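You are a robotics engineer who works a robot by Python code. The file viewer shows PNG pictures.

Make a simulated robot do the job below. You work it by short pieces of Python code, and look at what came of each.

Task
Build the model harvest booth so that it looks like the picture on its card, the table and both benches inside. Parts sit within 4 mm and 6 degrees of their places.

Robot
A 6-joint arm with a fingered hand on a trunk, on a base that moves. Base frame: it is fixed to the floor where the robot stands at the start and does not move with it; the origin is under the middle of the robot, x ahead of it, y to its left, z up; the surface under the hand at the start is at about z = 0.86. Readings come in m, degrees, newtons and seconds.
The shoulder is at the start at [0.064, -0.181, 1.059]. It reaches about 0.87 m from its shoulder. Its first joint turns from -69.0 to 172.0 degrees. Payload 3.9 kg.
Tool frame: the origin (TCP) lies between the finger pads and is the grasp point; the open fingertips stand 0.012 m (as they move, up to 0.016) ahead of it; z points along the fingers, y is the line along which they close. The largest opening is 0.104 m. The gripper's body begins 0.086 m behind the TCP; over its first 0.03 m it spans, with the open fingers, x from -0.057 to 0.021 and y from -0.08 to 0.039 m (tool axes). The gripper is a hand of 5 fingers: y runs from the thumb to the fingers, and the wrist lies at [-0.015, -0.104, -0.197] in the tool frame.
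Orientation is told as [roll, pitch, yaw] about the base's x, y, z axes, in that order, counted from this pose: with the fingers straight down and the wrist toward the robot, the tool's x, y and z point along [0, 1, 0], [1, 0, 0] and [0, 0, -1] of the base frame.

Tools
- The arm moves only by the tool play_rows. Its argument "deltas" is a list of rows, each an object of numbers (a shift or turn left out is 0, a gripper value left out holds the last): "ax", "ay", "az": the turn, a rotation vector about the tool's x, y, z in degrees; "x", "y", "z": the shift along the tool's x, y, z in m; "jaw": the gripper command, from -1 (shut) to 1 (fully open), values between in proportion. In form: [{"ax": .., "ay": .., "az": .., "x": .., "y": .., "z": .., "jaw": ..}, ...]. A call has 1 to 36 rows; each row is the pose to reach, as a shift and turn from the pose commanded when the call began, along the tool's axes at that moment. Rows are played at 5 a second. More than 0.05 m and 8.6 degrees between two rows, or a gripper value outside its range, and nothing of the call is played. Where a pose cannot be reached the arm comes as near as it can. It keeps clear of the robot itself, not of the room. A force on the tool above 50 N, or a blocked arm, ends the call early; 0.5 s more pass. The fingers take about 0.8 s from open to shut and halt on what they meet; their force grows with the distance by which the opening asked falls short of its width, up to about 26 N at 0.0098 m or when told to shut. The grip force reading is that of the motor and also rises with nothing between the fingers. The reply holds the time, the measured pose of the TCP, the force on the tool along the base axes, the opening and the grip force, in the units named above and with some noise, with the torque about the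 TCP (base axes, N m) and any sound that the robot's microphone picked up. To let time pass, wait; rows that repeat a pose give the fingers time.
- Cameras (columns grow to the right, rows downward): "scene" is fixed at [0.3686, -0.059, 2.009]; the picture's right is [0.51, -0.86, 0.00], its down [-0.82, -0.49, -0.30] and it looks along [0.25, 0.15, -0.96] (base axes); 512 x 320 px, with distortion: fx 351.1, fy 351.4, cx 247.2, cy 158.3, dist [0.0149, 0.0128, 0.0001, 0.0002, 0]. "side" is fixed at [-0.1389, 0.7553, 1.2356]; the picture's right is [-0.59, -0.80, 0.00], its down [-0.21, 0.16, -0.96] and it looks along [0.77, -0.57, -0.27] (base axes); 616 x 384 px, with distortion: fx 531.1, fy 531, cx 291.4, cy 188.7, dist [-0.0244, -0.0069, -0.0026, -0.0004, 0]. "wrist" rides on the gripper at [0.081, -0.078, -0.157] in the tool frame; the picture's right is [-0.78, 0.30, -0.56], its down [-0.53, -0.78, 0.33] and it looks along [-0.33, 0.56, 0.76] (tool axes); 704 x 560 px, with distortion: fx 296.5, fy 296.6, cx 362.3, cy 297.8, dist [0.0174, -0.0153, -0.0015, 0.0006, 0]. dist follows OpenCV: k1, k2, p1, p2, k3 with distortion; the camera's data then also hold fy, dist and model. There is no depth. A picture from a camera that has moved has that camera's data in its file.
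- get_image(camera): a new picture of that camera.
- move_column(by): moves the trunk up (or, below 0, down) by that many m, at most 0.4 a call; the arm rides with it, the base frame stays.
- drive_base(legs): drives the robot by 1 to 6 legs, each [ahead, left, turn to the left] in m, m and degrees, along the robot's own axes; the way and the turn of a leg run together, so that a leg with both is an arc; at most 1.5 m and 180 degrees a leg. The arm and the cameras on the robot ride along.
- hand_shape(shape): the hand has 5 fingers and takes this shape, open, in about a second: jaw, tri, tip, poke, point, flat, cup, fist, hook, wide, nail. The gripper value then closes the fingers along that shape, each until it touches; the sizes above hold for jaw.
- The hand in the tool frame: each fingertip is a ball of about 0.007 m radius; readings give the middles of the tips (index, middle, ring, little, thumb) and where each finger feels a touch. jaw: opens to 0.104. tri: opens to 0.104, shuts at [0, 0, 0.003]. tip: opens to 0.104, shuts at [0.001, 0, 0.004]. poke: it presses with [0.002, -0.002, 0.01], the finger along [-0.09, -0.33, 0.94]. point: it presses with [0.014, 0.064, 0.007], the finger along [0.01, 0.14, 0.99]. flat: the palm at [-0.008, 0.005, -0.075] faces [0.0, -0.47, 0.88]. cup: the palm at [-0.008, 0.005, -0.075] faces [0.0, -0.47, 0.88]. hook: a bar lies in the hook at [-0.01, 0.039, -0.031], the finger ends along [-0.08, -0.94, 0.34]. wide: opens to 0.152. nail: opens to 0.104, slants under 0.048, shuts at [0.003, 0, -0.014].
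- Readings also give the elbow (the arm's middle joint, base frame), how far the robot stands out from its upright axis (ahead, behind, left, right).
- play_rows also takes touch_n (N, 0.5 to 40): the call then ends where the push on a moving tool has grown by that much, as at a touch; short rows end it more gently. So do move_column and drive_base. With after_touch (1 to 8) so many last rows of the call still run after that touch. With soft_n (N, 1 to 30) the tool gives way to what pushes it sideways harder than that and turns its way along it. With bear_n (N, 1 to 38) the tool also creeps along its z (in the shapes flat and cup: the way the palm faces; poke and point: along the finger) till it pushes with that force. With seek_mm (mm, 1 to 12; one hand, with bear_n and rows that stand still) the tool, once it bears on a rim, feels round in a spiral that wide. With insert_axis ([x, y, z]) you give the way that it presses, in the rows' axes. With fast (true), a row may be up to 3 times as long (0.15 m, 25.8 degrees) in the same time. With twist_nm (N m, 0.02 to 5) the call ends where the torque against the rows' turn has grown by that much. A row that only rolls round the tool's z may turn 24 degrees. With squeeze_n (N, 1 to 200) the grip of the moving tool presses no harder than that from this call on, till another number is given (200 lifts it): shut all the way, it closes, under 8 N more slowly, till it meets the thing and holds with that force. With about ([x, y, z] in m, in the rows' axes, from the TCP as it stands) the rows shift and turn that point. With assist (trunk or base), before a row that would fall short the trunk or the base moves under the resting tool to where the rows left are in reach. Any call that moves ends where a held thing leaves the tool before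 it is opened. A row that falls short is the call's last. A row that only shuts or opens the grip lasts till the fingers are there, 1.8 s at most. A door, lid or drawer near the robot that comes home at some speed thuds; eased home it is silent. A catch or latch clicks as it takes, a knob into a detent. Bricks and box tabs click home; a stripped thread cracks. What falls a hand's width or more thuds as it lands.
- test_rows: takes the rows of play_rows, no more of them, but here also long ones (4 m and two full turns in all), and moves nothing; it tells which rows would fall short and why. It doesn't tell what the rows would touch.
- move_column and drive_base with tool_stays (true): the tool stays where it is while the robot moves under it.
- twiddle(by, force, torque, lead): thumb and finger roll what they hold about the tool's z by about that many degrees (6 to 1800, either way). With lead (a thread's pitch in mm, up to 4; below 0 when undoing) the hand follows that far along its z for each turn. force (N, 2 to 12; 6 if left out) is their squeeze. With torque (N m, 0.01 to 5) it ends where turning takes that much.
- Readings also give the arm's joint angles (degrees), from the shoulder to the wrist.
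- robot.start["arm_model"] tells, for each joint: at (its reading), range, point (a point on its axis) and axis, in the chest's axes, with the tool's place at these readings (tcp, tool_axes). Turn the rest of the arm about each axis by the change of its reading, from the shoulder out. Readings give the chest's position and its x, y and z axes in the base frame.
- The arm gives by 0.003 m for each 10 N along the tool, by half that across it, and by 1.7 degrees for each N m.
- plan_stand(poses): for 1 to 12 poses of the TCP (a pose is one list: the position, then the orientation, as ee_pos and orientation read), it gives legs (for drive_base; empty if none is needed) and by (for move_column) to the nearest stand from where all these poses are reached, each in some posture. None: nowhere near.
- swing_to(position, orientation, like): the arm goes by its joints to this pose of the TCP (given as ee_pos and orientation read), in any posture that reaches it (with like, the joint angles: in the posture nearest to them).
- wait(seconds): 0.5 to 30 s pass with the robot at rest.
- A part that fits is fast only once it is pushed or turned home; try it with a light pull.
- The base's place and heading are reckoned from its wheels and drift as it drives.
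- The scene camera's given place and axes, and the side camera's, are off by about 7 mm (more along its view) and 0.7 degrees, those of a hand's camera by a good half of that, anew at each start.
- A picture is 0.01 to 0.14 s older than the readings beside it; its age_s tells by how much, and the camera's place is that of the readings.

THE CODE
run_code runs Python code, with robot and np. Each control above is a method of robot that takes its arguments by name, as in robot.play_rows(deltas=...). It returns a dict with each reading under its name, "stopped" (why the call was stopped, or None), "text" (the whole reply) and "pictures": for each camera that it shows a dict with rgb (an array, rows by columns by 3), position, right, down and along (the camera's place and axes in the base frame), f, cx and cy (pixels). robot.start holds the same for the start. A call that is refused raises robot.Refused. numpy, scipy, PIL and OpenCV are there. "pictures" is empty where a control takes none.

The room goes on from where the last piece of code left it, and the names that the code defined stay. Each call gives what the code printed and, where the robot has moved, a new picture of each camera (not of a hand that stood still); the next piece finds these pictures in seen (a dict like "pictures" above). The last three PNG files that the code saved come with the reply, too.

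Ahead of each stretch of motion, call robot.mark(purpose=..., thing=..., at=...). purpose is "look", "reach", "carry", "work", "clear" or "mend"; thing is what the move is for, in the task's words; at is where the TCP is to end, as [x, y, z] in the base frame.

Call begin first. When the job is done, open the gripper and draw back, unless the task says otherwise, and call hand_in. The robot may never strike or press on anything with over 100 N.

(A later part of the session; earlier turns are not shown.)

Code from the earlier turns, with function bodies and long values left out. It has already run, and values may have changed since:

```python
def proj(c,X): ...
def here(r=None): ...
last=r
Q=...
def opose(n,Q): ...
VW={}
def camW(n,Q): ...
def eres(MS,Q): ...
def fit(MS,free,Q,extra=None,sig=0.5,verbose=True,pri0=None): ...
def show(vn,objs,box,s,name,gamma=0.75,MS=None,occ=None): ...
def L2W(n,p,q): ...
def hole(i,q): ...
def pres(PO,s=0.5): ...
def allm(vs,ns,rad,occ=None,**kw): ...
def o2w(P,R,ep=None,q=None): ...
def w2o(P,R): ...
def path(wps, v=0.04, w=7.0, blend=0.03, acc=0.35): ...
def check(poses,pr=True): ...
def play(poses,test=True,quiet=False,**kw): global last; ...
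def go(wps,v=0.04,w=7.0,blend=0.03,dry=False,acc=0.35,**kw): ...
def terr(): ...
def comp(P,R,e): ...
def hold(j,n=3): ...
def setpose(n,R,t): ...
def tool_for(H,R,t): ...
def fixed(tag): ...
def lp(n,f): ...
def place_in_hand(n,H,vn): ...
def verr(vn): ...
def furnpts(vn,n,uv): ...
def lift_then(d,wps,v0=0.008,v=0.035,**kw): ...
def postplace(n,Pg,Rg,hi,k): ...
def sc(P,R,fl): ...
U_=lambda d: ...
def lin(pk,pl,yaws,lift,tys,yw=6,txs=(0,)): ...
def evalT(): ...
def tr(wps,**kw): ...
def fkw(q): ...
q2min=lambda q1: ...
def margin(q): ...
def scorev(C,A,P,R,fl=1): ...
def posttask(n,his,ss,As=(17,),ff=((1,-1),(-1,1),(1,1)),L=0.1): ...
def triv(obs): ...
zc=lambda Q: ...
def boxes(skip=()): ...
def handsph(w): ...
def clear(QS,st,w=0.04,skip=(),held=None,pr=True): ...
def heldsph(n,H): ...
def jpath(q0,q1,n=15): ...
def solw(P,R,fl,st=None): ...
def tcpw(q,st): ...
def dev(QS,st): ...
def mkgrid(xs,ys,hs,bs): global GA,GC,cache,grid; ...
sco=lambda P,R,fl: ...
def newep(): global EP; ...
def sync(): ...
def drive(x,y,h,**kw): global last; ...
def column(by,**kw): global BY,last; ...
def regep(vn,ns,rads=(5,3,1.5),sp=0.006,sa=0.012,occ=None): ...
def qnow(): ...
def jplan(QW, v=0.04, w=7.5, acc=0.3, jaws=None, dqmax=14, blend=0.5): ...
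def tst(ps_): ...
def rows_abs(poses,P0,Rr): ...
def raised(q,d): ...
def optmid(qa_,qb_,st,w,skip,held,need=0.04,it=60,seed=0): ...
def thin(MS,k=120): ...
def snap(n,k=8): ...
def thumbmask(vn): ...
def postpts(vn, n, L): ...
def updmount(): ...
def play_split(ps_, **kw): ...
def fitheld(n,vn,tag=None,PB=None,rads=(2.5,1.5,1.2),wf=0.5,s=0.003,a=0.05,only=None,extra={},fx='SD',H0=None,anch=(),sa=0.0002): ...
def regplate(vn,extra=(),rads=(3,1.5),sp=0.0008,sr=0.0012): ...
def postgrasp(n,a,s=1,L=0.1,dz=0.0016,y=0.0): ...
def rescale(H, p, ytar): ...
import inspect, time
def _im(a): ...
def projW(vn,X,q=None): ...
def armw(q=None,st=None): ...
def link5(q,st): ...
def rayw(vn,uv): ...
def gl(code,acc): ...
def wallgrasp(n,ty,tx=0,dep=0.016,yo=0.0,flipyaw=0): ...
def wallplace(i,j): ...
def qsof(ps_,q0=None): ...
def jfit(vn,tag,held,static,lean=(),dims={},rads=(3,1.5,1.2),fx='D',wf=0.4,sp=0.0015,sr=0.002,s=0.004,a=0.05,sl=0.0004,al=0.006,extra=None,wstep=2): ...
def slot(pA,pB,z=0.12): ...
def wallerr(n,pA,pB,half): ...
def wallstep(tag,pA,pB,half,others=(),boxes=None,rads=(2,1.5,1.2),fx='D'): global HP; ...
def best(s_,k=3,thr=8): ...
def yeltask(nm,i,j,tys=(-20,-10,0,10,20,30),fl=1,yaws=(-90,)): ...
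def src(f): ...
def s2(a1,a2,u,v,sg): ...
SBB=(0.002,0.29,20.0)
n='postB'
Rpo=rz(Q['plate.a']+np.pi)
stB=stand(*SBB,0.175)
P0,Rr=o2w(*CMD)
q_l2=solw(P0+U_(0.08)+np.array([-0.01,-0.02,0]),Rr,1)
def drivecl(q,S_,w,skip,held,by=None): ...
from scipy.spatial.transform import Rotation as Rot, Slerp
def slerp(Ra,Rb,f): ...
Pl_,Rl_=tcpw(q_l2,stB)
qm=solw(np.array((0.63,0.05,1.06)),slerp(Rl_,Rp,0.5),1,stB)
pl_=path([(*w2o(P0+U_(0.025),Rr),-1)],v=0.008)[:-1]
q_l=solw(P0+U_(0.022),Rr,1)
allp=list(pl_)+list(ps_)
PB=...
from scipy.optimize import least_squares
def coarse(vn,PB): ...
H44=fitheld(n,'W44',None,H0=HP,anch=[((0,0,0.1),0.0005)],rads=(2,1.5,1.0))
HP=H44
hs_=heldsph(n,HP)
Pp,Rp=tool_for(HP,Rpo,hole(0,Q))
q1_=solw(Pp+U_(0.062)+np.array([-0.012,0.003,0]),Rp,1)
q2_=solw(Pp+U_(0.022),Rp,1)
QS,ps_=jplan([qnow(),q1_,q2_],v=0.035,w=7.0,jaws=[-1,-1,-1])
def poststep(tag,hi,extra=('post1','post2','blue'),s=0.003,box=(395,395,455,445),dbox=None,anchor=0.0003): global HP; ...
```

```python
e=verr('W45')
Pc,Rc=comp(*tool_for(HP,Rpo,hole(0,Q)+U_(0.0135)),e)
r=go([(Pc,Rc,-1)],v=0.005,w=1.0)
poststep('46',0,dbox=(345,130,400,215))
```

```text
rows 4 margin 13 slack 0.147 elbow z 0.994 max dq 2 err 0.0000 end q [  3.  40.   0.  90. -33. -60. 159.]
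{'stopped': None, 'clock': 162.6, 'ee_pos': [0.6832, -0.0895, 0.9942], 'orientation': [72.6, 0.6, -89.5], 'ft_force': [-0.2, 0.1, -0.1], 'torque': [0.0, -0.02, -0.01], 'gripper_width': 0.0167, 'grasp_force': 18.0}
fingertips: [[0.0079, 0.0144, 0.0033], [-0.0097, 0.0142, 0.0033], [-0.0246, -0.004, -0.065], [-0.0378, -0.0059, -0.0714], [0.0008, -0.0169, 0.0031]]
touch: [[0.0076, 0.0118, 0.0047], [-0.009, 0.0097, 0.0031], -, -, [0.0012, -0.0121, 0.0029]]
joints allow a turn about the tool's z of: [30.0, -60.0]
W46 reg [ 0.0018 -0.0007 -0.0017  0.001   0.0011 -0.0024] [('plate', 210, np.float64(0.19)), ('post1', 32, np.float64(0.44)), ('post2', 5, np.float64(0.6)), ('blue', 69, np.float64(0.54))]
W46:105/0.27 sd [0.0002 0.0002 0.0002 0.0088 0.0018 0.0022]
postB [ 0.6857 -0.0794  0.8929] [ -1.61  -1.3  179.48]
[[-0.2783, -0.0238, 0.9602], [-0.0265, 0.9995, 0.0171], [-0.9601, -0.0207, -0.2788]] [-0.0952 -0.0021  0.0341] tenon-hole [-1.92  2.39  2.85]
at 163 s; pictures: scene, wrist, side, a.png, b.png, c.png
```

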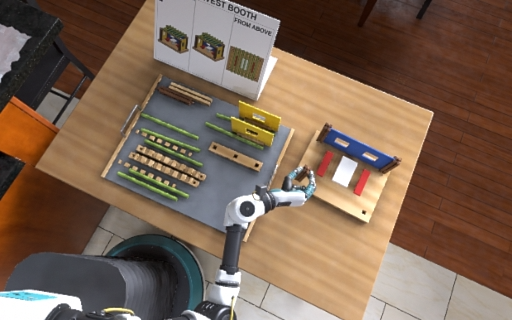

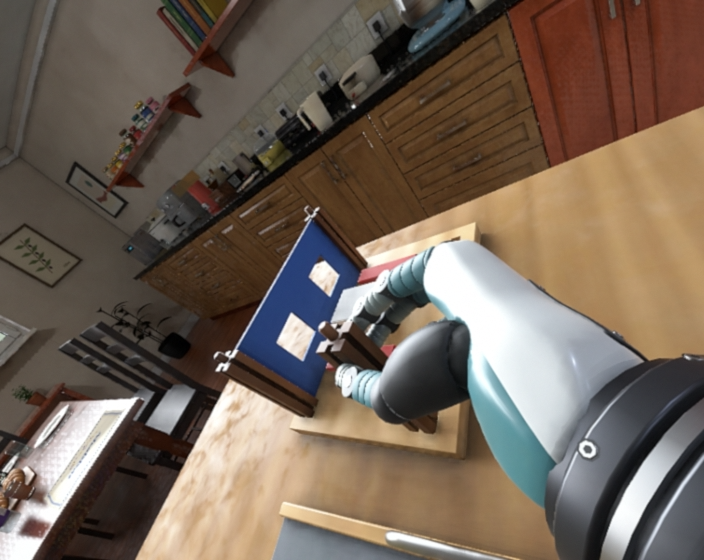

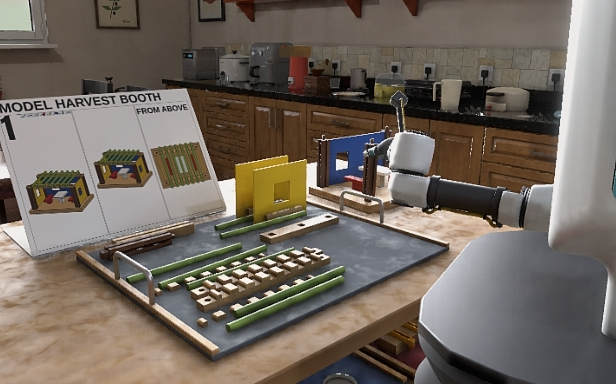

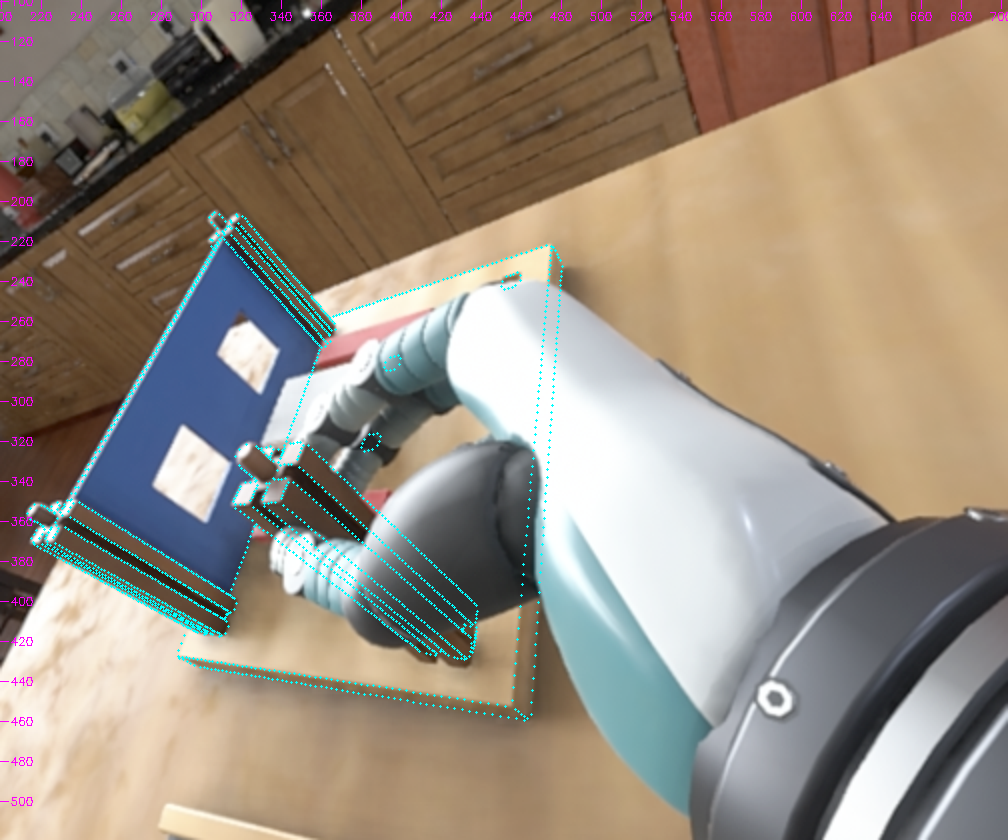

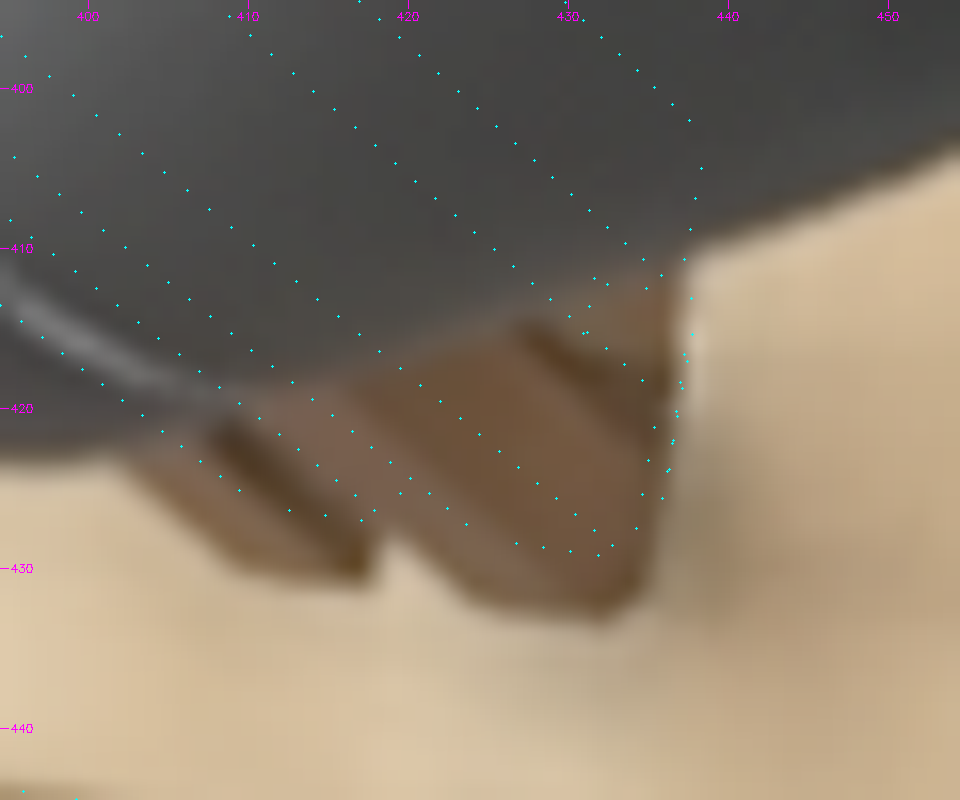

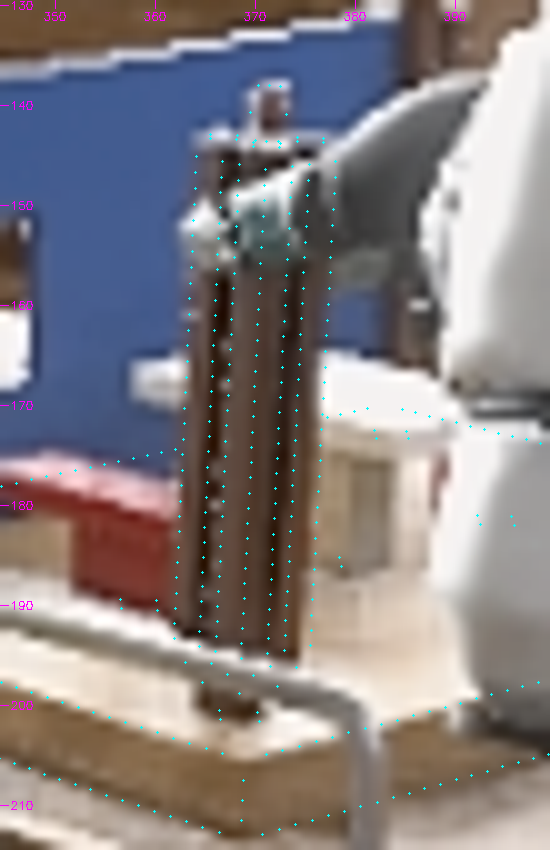

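```python
def refitpost(tag,hi,rads=(5,3,2,1.2,1.0),anchor=0.0006,box=(395,395,455,445)):
    global HP
    vn='W'+tag
    HP=fitheld(n,vn,None,H0=HP,anch=[((0,0,0.1),anchor)],rads=rads,a=0.1)
    print(np.round(HP[0],4).tolist(),HP[1],'tenon-hole',np.round((L2W(n,(0,0,-0.0106),Q)-hole(hi,Q))*1000,2))
    show(vn,['plate',n],box,16,'b.png',gamma=0.6); show(vn,[n],(310,310,395,380),12,'a.png',gamma=0.6)
HPs=HP
Rq,tq=opose(n,Q); piv=L2W(n,(0,0,0.1),Q); Rd=Rot.from_rotvec([np.radians(2.0),0,0]).as_matrix()
setpose(n,Rd@Rq,piv+Rd@(tq-piv))
refitpost('46',0,rads=(2.5,1.5,1.2,1.0))
show('D46',['plate',n],(345,130,400,215),12,'c.png')
```

```text
W46:147/0.23 sd [0.0002 0.0001 0.0003 0.0074 0.0017 0.0025]
postB [ 0.6857 -0.0757  0.893 ] [ -3.41  -1.32 179.73]
[[-0.2781, -0.0526, 0.9591], [-0.022, 0.9986, 0.0484], [-0.9603, -0.0076, -0.2789]] [-0.0952 -0.0057  0.0341] tenon-hole [-1.95  6.36  2.91]
at 163 s; pictures: b.png, a.png, c.png
```

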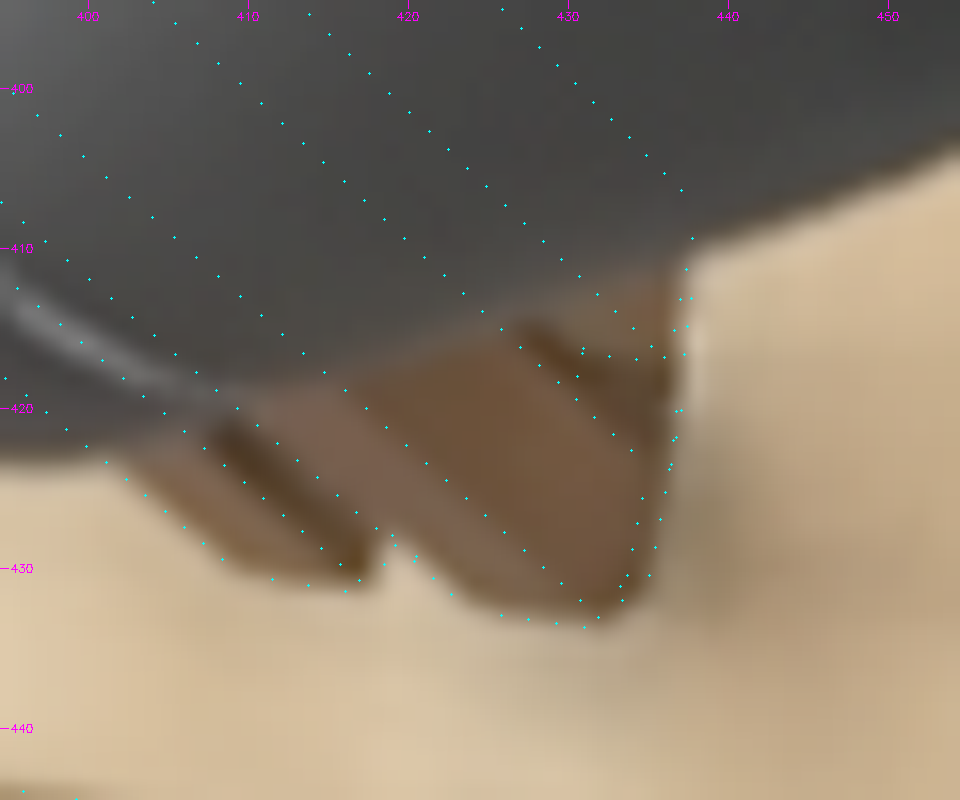

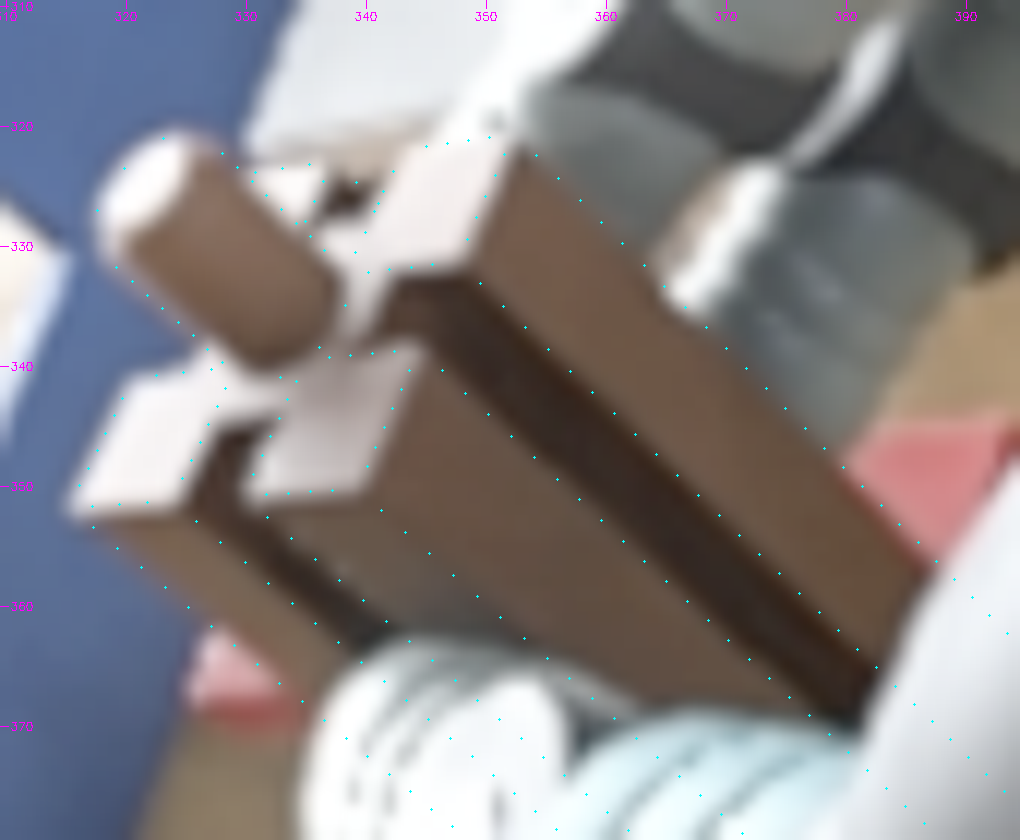

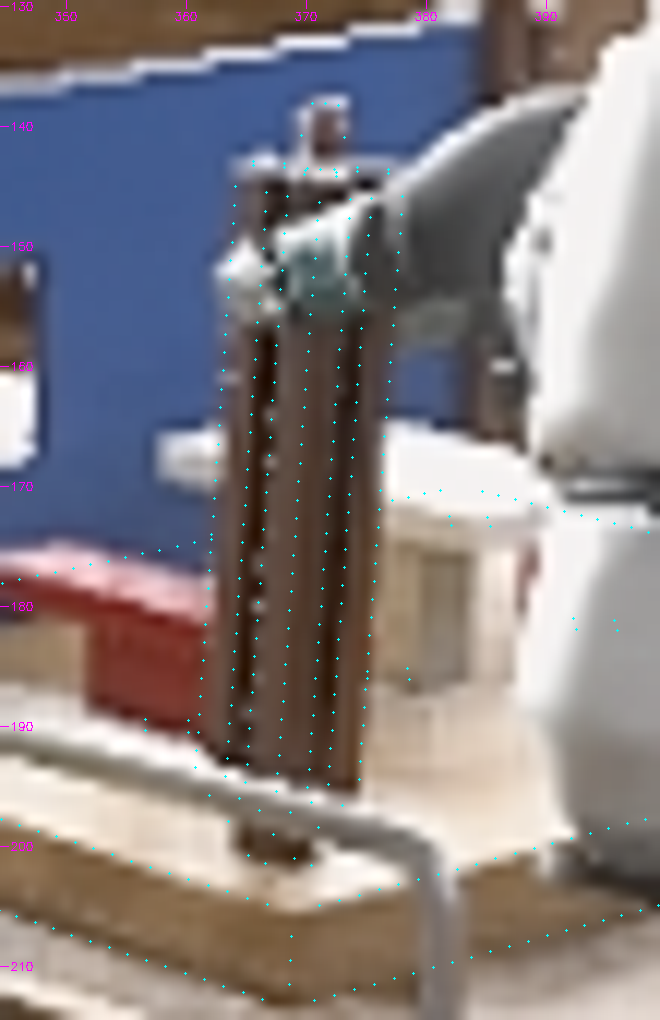

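```python
e=verr('W46')
Pc,Rc=comp(*tool_for(HP,Rpo,hole(0,Q)+U_(0.0132)),e)
r=go([(Pc,Rc,-1)],v=0.004,w=1.2)
poststep('47',0,dbox=(345,130,400,215))
```

```text
rows 6 margin 10 slack 0.143 elbow z 0.994 max dq 1 err 0.0000 end q [  1.  41.   0.  89. -37. -56. 162.]
{'stopped': None, 'clock': 164.0, 'ee_pos': [0.6817, -0.0905, 0.9946], 'orientation': [73.7, -2.7, -87.4], 'ft_force': [-0.1, 0.2, 0.0], 'torque': [-0.02, 0.01, -0.03], 'gripper_width': 0.0166, 'grasp_force': 18.2}
fingertips: [[0.0079, 0.0144, 0.0033], [-0.009, 0.0139, 0.0041], [-0.0246, -0.004, -0.065], [-0.0378, -0.0059, -0.0714], [0.0007, -0.0165, 0.0033]]
touch: [[0.0082, 0.0104, 0.0038], [-0.0086, 0.0101, 0.0033], -, -, [0.0005, -0.0117, 0.0027]]
joints allow a turn about the tool's z of: [30.0, -40.0]
W47 reg [ 0.0009 -0.     -0.0011  0.0017 -0.0001 -0.004 ] [('plate', 184, np.float64(0.17)), ('post1', 28, np.float64(0.37)), ('post2', 5, np.float64(0.53)), ('blue', 64, np.float64(0.65))]
W47:118/0.42 sd [0.0003 0.0002 0.0002 0.01   0.002  0.003 ]
postB [ 0.6881 -0.0817  0.8921] [   0.24    0.79 -177.93]
[[-0.2929, -0.0472, 0.955], [-0.0174, 0.9989, 0.044], [-0.956, -0.0037, -0.2934]] [-0.0954 -0.0058  0.0355] tenon-hole [ 0.82 -0.24  2.03]
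at 164 s; pictures: scene, wrist, side, a.png, b.png, c.png
```

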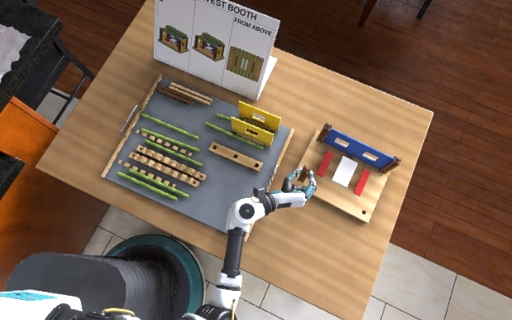

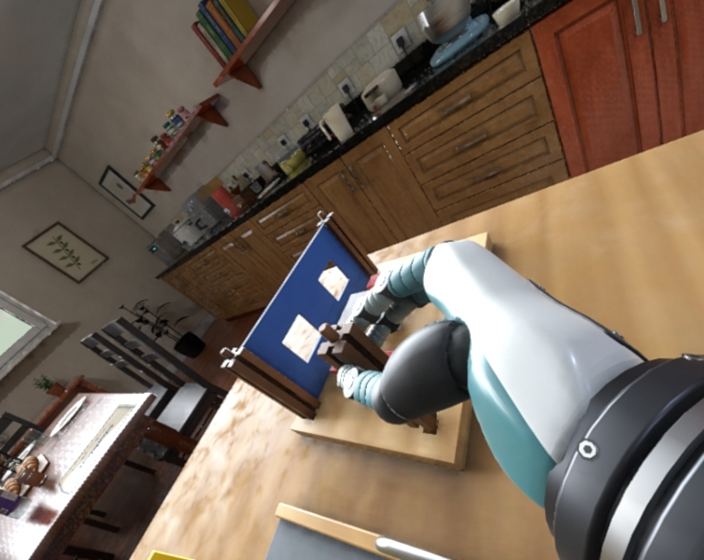

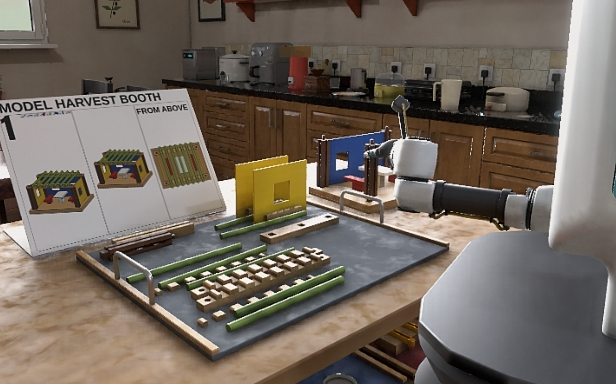

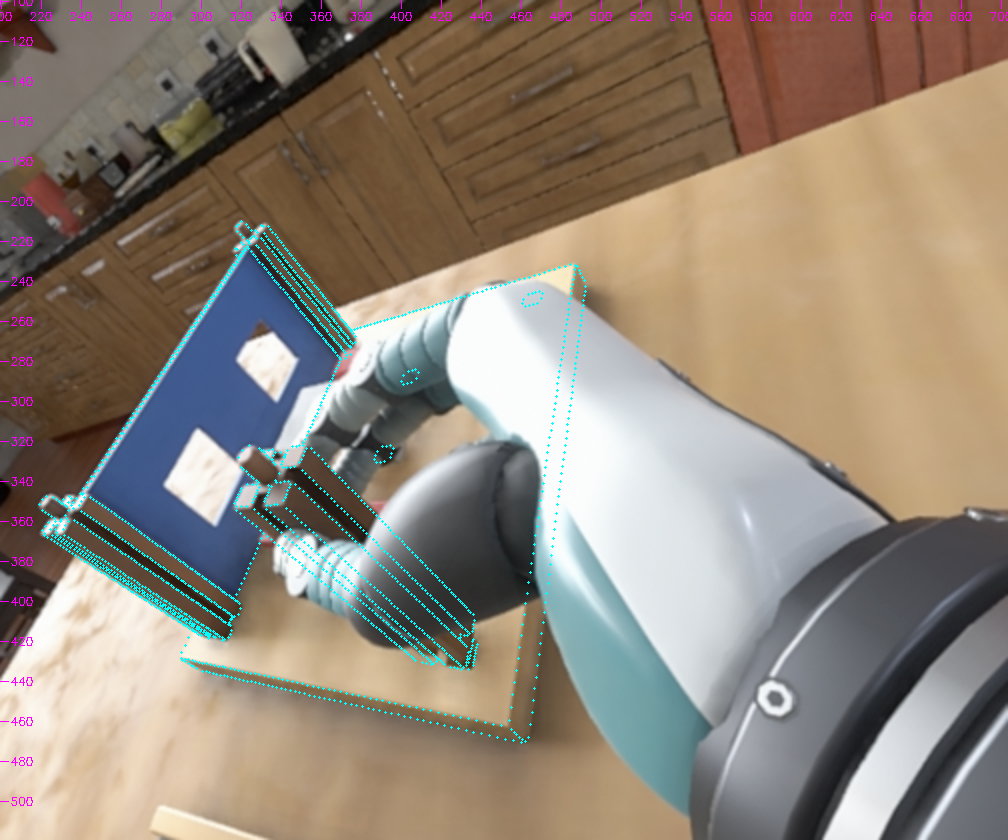

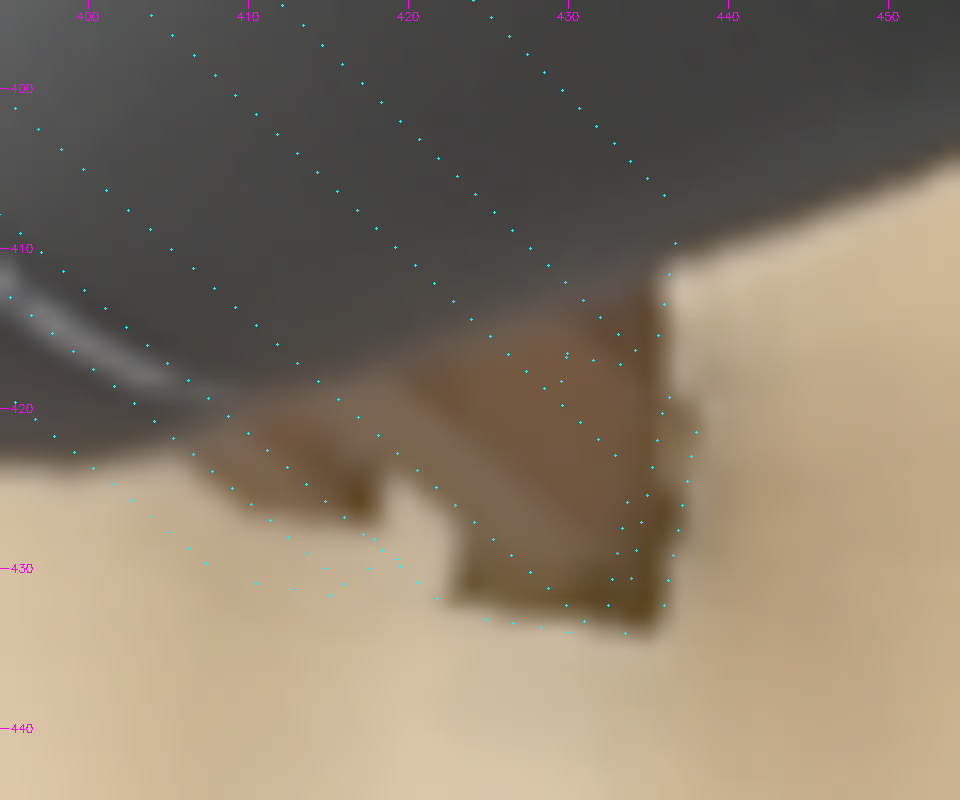

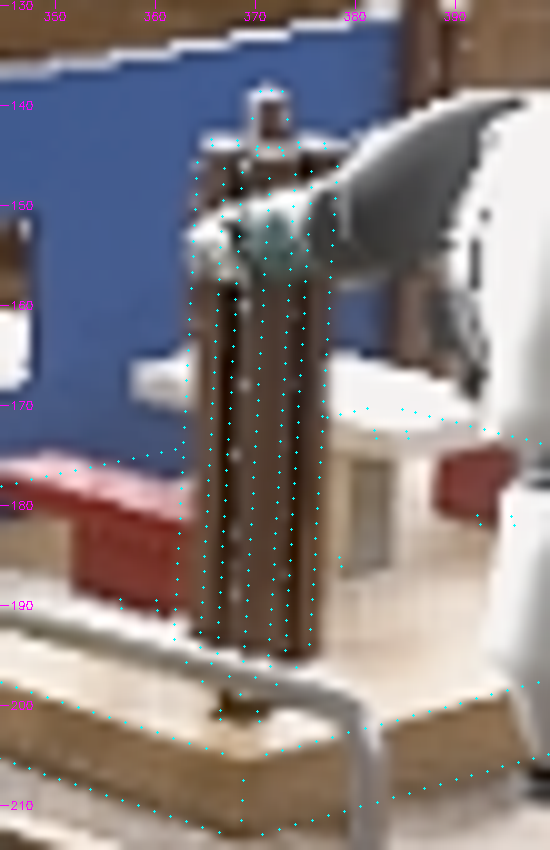

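```python
def multifit(tag,hi,anchor=0.0006,leans=(-3,-1.5,0,1.5,3),leans2=(-1.5,0,1.5),box=(395,395,455,445),vis=True):
    global HP
    import io,contextlib
    vn='W'+tag; Hs=HP; out=[]
    for a1 in leans:
      for a2 in leans2:
        Rd=Rot.from_rotvec(np.radians([a1,a2,0])).as_matrix()
        place_in_hand(n,Hs,vn); Rq,tq=opose(n,Q); piv=L2W(n,(0,0,0.1),Q)
        setpose(n,Rd@Rq,piv+Rd@(tq-piv))
        with contextlib.redirect_stdout(io.StringIO()):
            H_=fitheld(n,vn,None,H0=Hs,anch=[((0,0,0.1),anchor)],rads=(1.5,1.2),a=0.1)
        M_=allm([vn],[n],1.0,step=2); e_=np.concatenate(eres(M_,Q)); w_=np.concatenate([m['w'] for m in M_])
        out.append((float((w_*np.exp(-e_**2/(2*0.4**2))).sum()),a1,a2,H_,(L2W(n,(0,0,-0.0106),Q)-hole(hi,Q))*1000))
    out.sort(key=lambda x:-x[0])
    for o_ in out[:4]: print('  ',round(o_[0],1),o_[1],o_[2],np.round(o_[4],2))
    place_in_hand(n,out[0][3],vn)
    HP=fitheld(n,vn,None,H0=Hs,anch=[((0,0,0.1),anchor)],rads=(1.2,1.0),a=0.1)
    print(np.round(HP[0],4).tolist(),HP[1],'tenon-hole',np.round((L2W(n,(0,0,-0.0106),Q)-hole(hi,Q))*1000,2))
    if vis: show(vn,['plate',n],box,16,'b.png',gamma=0.6); show(vn,[n],(310,310,395,380),12,'a.png',gamma=0.6)
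t0=time.time(); multifit('47',0); print(time.time()-t0)
```

```text
65.5 -1.5 0 [ 0.83 -4.08  2.38]
   61.3 -3 -1.5 [ 1.3  -5.05  2.43]
   60.0 -1.5 1.5 [-1.35 -3.54  2.29]
   59.8 -3 0 [ 1.   -5.15  2.44]
W47:131/0.25 sd [0.0003 0.0002 0.0003 0.0082 0.0018 0.0028]
postB [ 0.688  -0.0853  0.8925] [   2.06    0.82 -177.93]
[[-0.2934, -0.0167, 0.9558], [-0.0173, 0.9998, 0.0122], [-0.9558, -0.013, -0.2937]] [-0.0953 -0.0022  0.0352] tenon-hole [ 0.82 -4.22  2.38]
3.125851631164551
at 164 s; pictures: b.png, a.png
```

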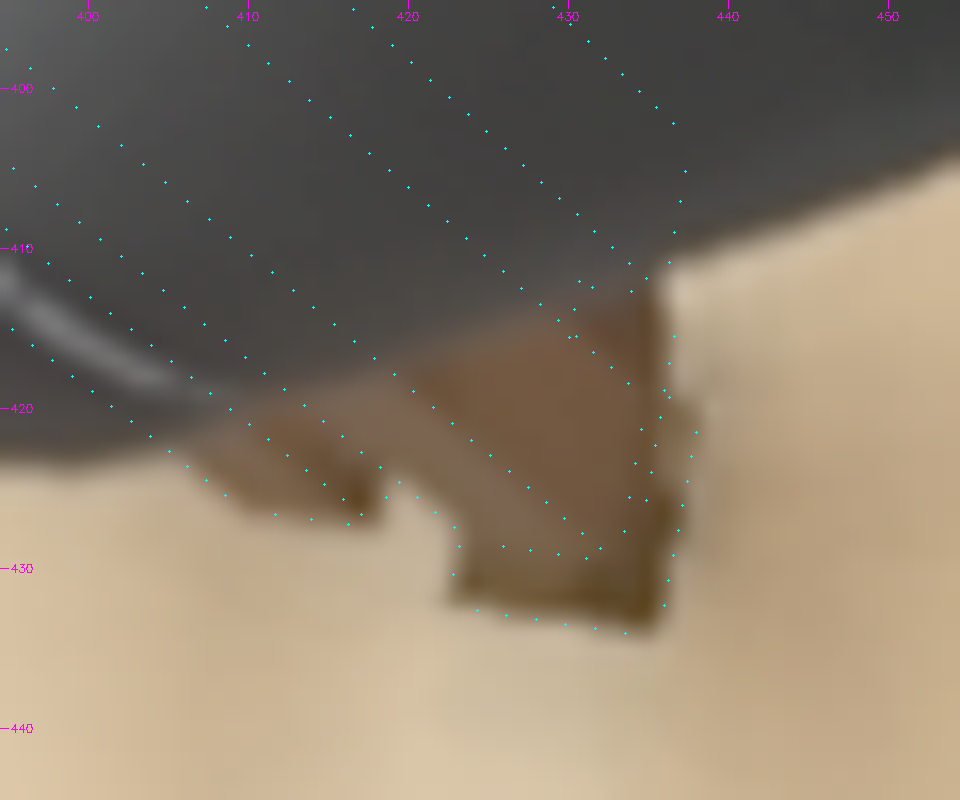

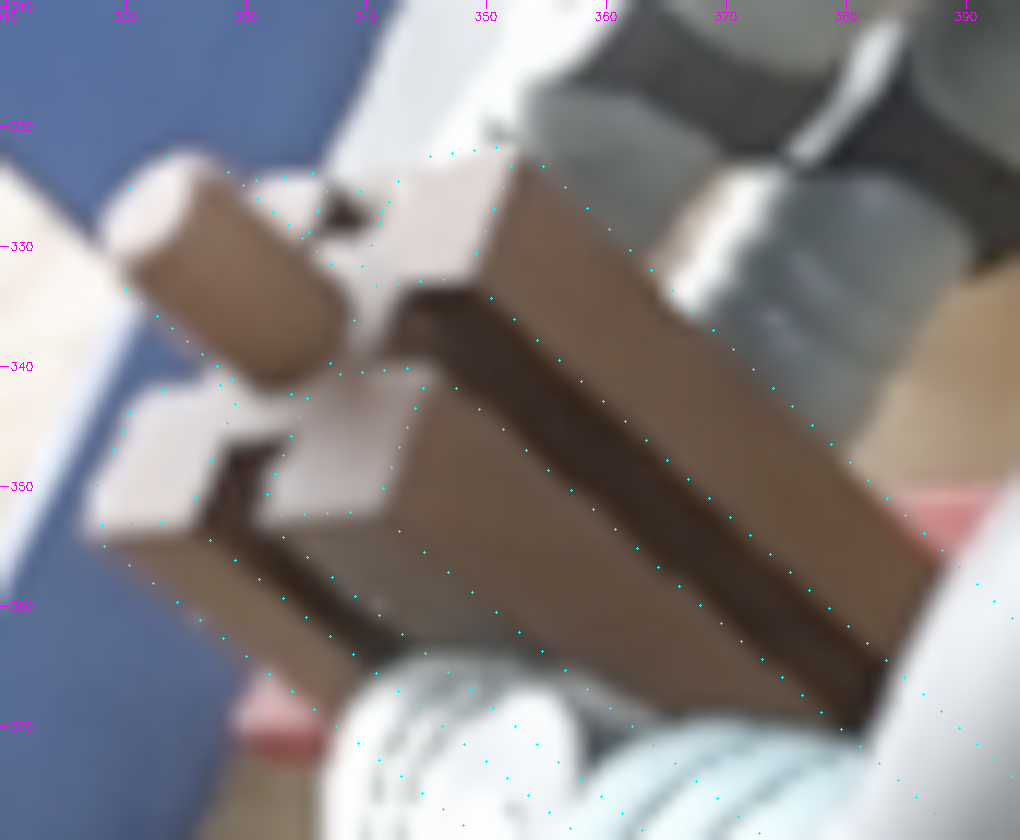

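```python
def poststep(tag,hi,extra=('post1','post2','blue'),box=(395,395,455,445),dbox=None,anchor=0.0006):
    vn='W'+tag
    snap(vn); fixed(tag)
    place_in_hand(n,HP,vn); thumbmask(vn)
    regplate(vn,extra=extra,sp=0.0015,sr=0.002)
    multifit(tag,hi,anchor,box=box)
    if dbox: show('D'+tag,['plate',n],dbox,12,'c.png')
e=verr('W47')
Pc,Rc=comp(*tool_for(HP,Rpo,hole(0,Q)+U_(0.0132)),e)
r=go([(Pc,Rc,-1)],v=0.004,w=1.0,squeeze_n=200)
poststep('48',0,dbox=(345,130,400,215))
```

```text
rows 5 margin 11 slack 0.143 elbow z 0.996 max dq 2 err 0.0000 end q [  2.  41.   0.  90. -34. -58. 160.]
{'stopped': None, 'clock': 165.2, 'ee_pos': [0.6822, -0.0902, 0.9945], 'orientation': [73.0, -0.9, -87.2], 'ft_force': [-0.2, 0.3, 0.0], 'torque': [0.02, 0.03, 0.03], 'gripper_width': 0.0146, 'grasp_force': 25.8}
fingertips: [[0.0092, 0.0122, 0.0027], [-0.0071, 0.0132, 0.0031], [-0.0246, -0.004, -0.065], [-0.0378, -0.0059, -0.0714], [-0.0009, -0.017, 0.0026]]
touch: [[0.0093, 0.0094, 0.003], [-0.0071, 0.0097, 0.0022], -, -, [0.0006, -0.0114, 0.0032]]
joints allow a turn about the tool's z of: [30.0, -50.0]
W48 reg [ 0.002   0.0007 -0.0012  0.0012  0.0006 -0.0018] [('plate', 211, np.float64(0.15)), ('post1', 38, np.float64(0.43)), ('post2', 5, np.float64(0.68)), ('blue', 67, np.float64(0.57))]
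   48.2 -3 -1.5 [ 2.09 -5.49  3.19]
   44.5 -3 0 [-1.44 -4.63  2.87]
   42.8 -1.5 1.5 [-2.09 -3.56  2.83]
   41.0 -3 1.5 [-2.35 -7.11  3.17]
W48:100/0.37 sd [0.0004 0.0002 0.0003 0.0103 0.0022 0.0035]
postB [ 0.6894 -0.0865  0.8932] [   3.55    0.92 -176.26]
[[-0.3092, 0.0475, 0.9498], [0.0097, 0.9989, -0.0468], [-0.951, -0.0052, -0.3093]] [-0.0943  0.003   0.037 ] tenon-hole [ 2.19 -5.67  3.18]
at 165 s; pictures: scene, wrist, side, b.png, a.png, c.png
```

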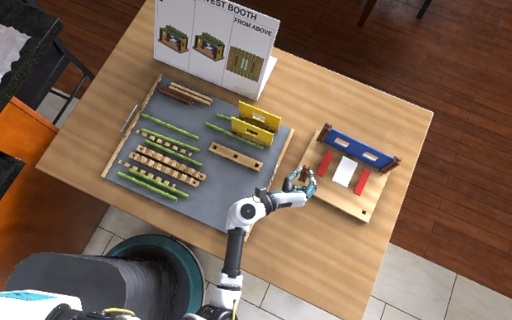

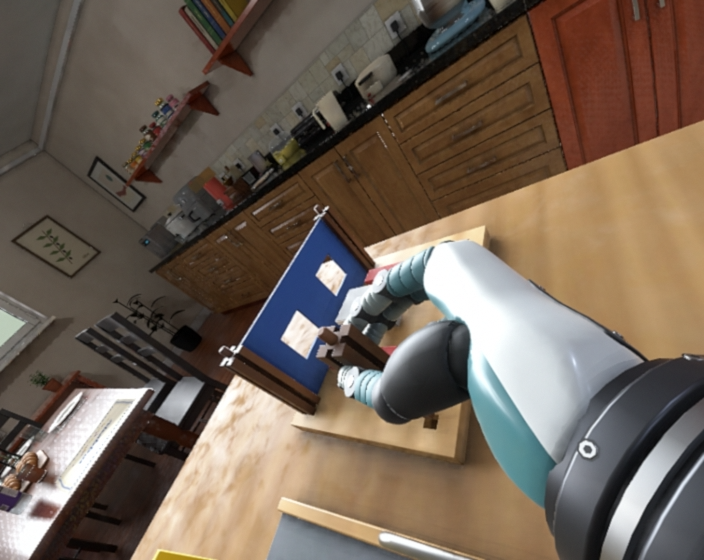

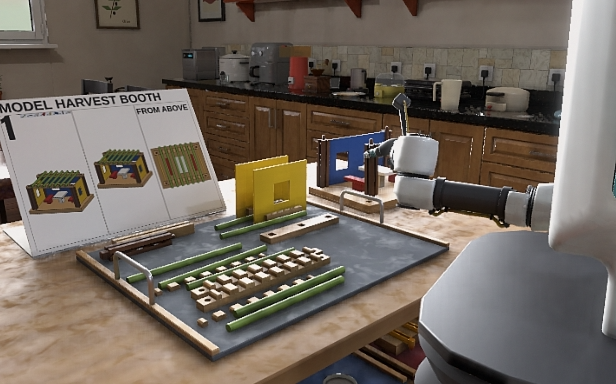

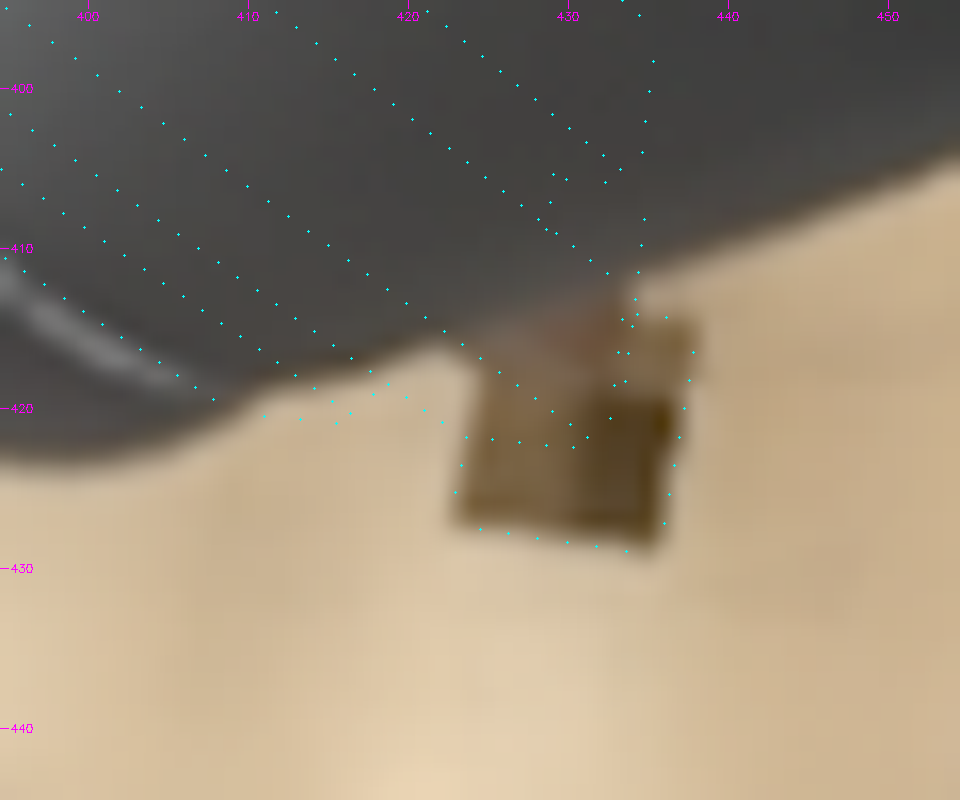

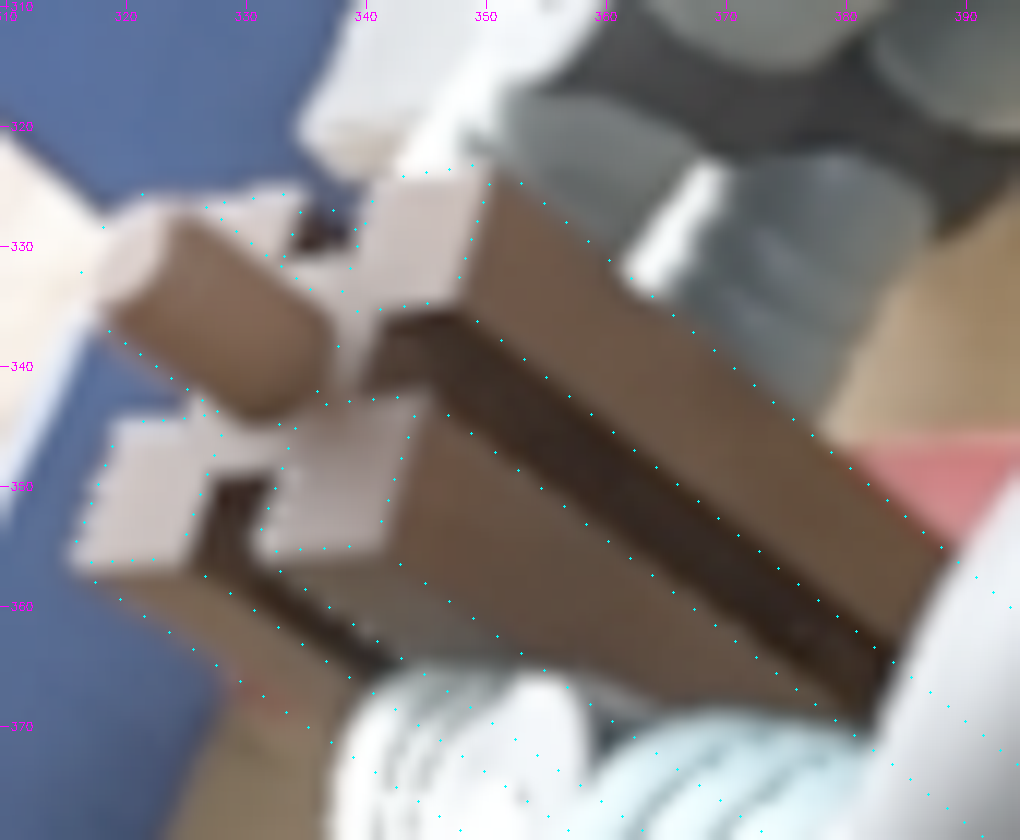

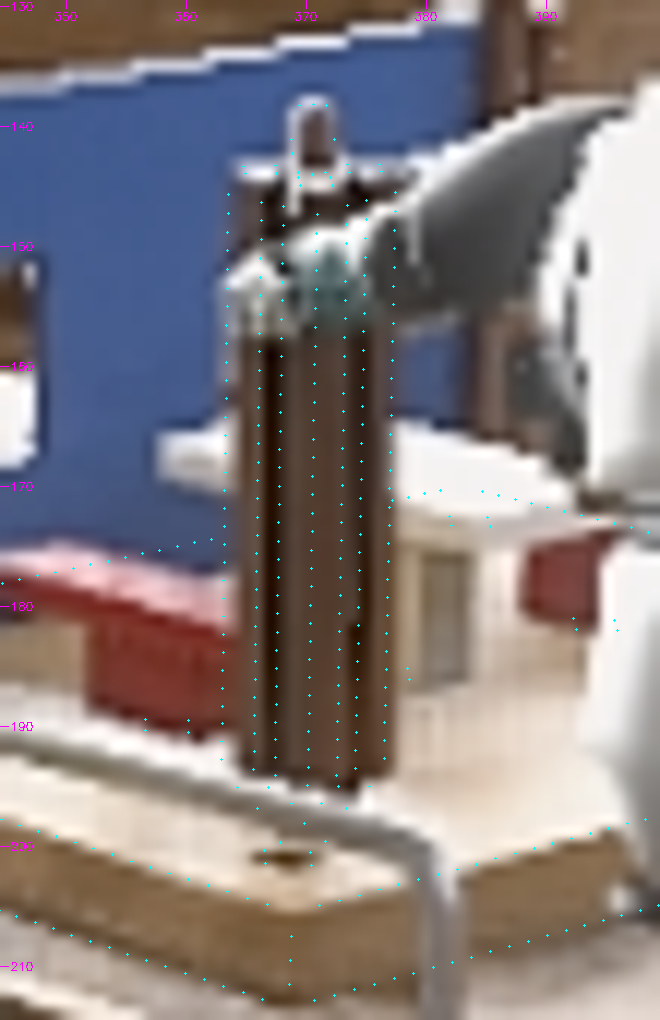

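```python
r=play(hold(-1,2),squeeze_n=9)
HP=(np.array([[-0.2934,-0.0167,0.9558],[-0.0173,0.9998,0.0122],[-0.9558,-0.013,-0.2937]]),np.array([-0.0953,-0.0022,0.0352]))
HP=(Rot.from_matrix(HP[0]).as_matrix(),HP[1])
vn='W49'; snap(vn); fixed('49'); place_in_hand(n,HP,vn); thumbmask(vn)
regplate(vn,extra=('post1','post2','blue'),sp=0.0015,sr=0.002)
multifit('49',0,anchor=0.001,leans=(-6,-4.5,-3,-1.5,0,1.5,3))
show('D49',['plate',n],(345,130,400,215),12,'c.png')
```

```text
{'stopped': None, 'clock': 166.1, 'ee_pos': [0.6824, -0.0887, 0.9947], 'orientation': [73.0, -0.9, -87.2], 'ft_force': [0.8, -0.8, 0.1], 'torque': [-0.02, -0.02, 0.0], 'gripper_width': 0.0178, 'grasp_force': 10.0}
mean force: [-0.05, -0.26, -0.08]
fingertips: [[0.0082, 0.0137, 0.003], [-0.0102, 0.0143, 0.0037], [-0.0246, -0.004, -0.065], [-0.0378, -0.0059, -0.0714], [0.0007, -0.0166, 0.0027]]
touch: [[0.0084, 0.0096, 0.0042], [-0.0101, 0.0094, 0.0034], -, -, [0.001, -0.0118, 0.0032]]
joints allow a turn about the tool's z of: [30.0, -50.0]
W49 reg [ 0.0019  0.0007 -0.0011  0.0012  0.0006 -0.0015] [('plate', 207, np.float64(0.15)), ('post1', 34, np.float64(0.39)), ('post2', 5, np.float64(0.54)), ('blue', 67, np.float64(0.58))]
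   75.6 1.5 0 [-0.31  3.34  3.56]
   75.6 1.5 -1.5 [-0.25  3.35  3.56]
   73.9 3 1.5 [-2.49  4.38  3.73]
   61.8 0 1.5 [-3.74  0.44  3.98]
W49:142/0.22 sd [0.0003 0.0002 0.0004 0.0078 0.002  0.0034]
postB [ 0.6871 -0.0784  0.8936] [  -1.46   -0.09 -179.03]
[[-0.2917, -0.0502, 0.9552], [-0.038, 0.9984, 0.0409], [-0.9557, -0.0244, -0.2932]] [-0.0945 -0.0053  0.0353] tenon-hole [-0.32  3.34  3.56]
at 166 s; pictures: scene, wrist, side, b.png, a.png, c.png
```

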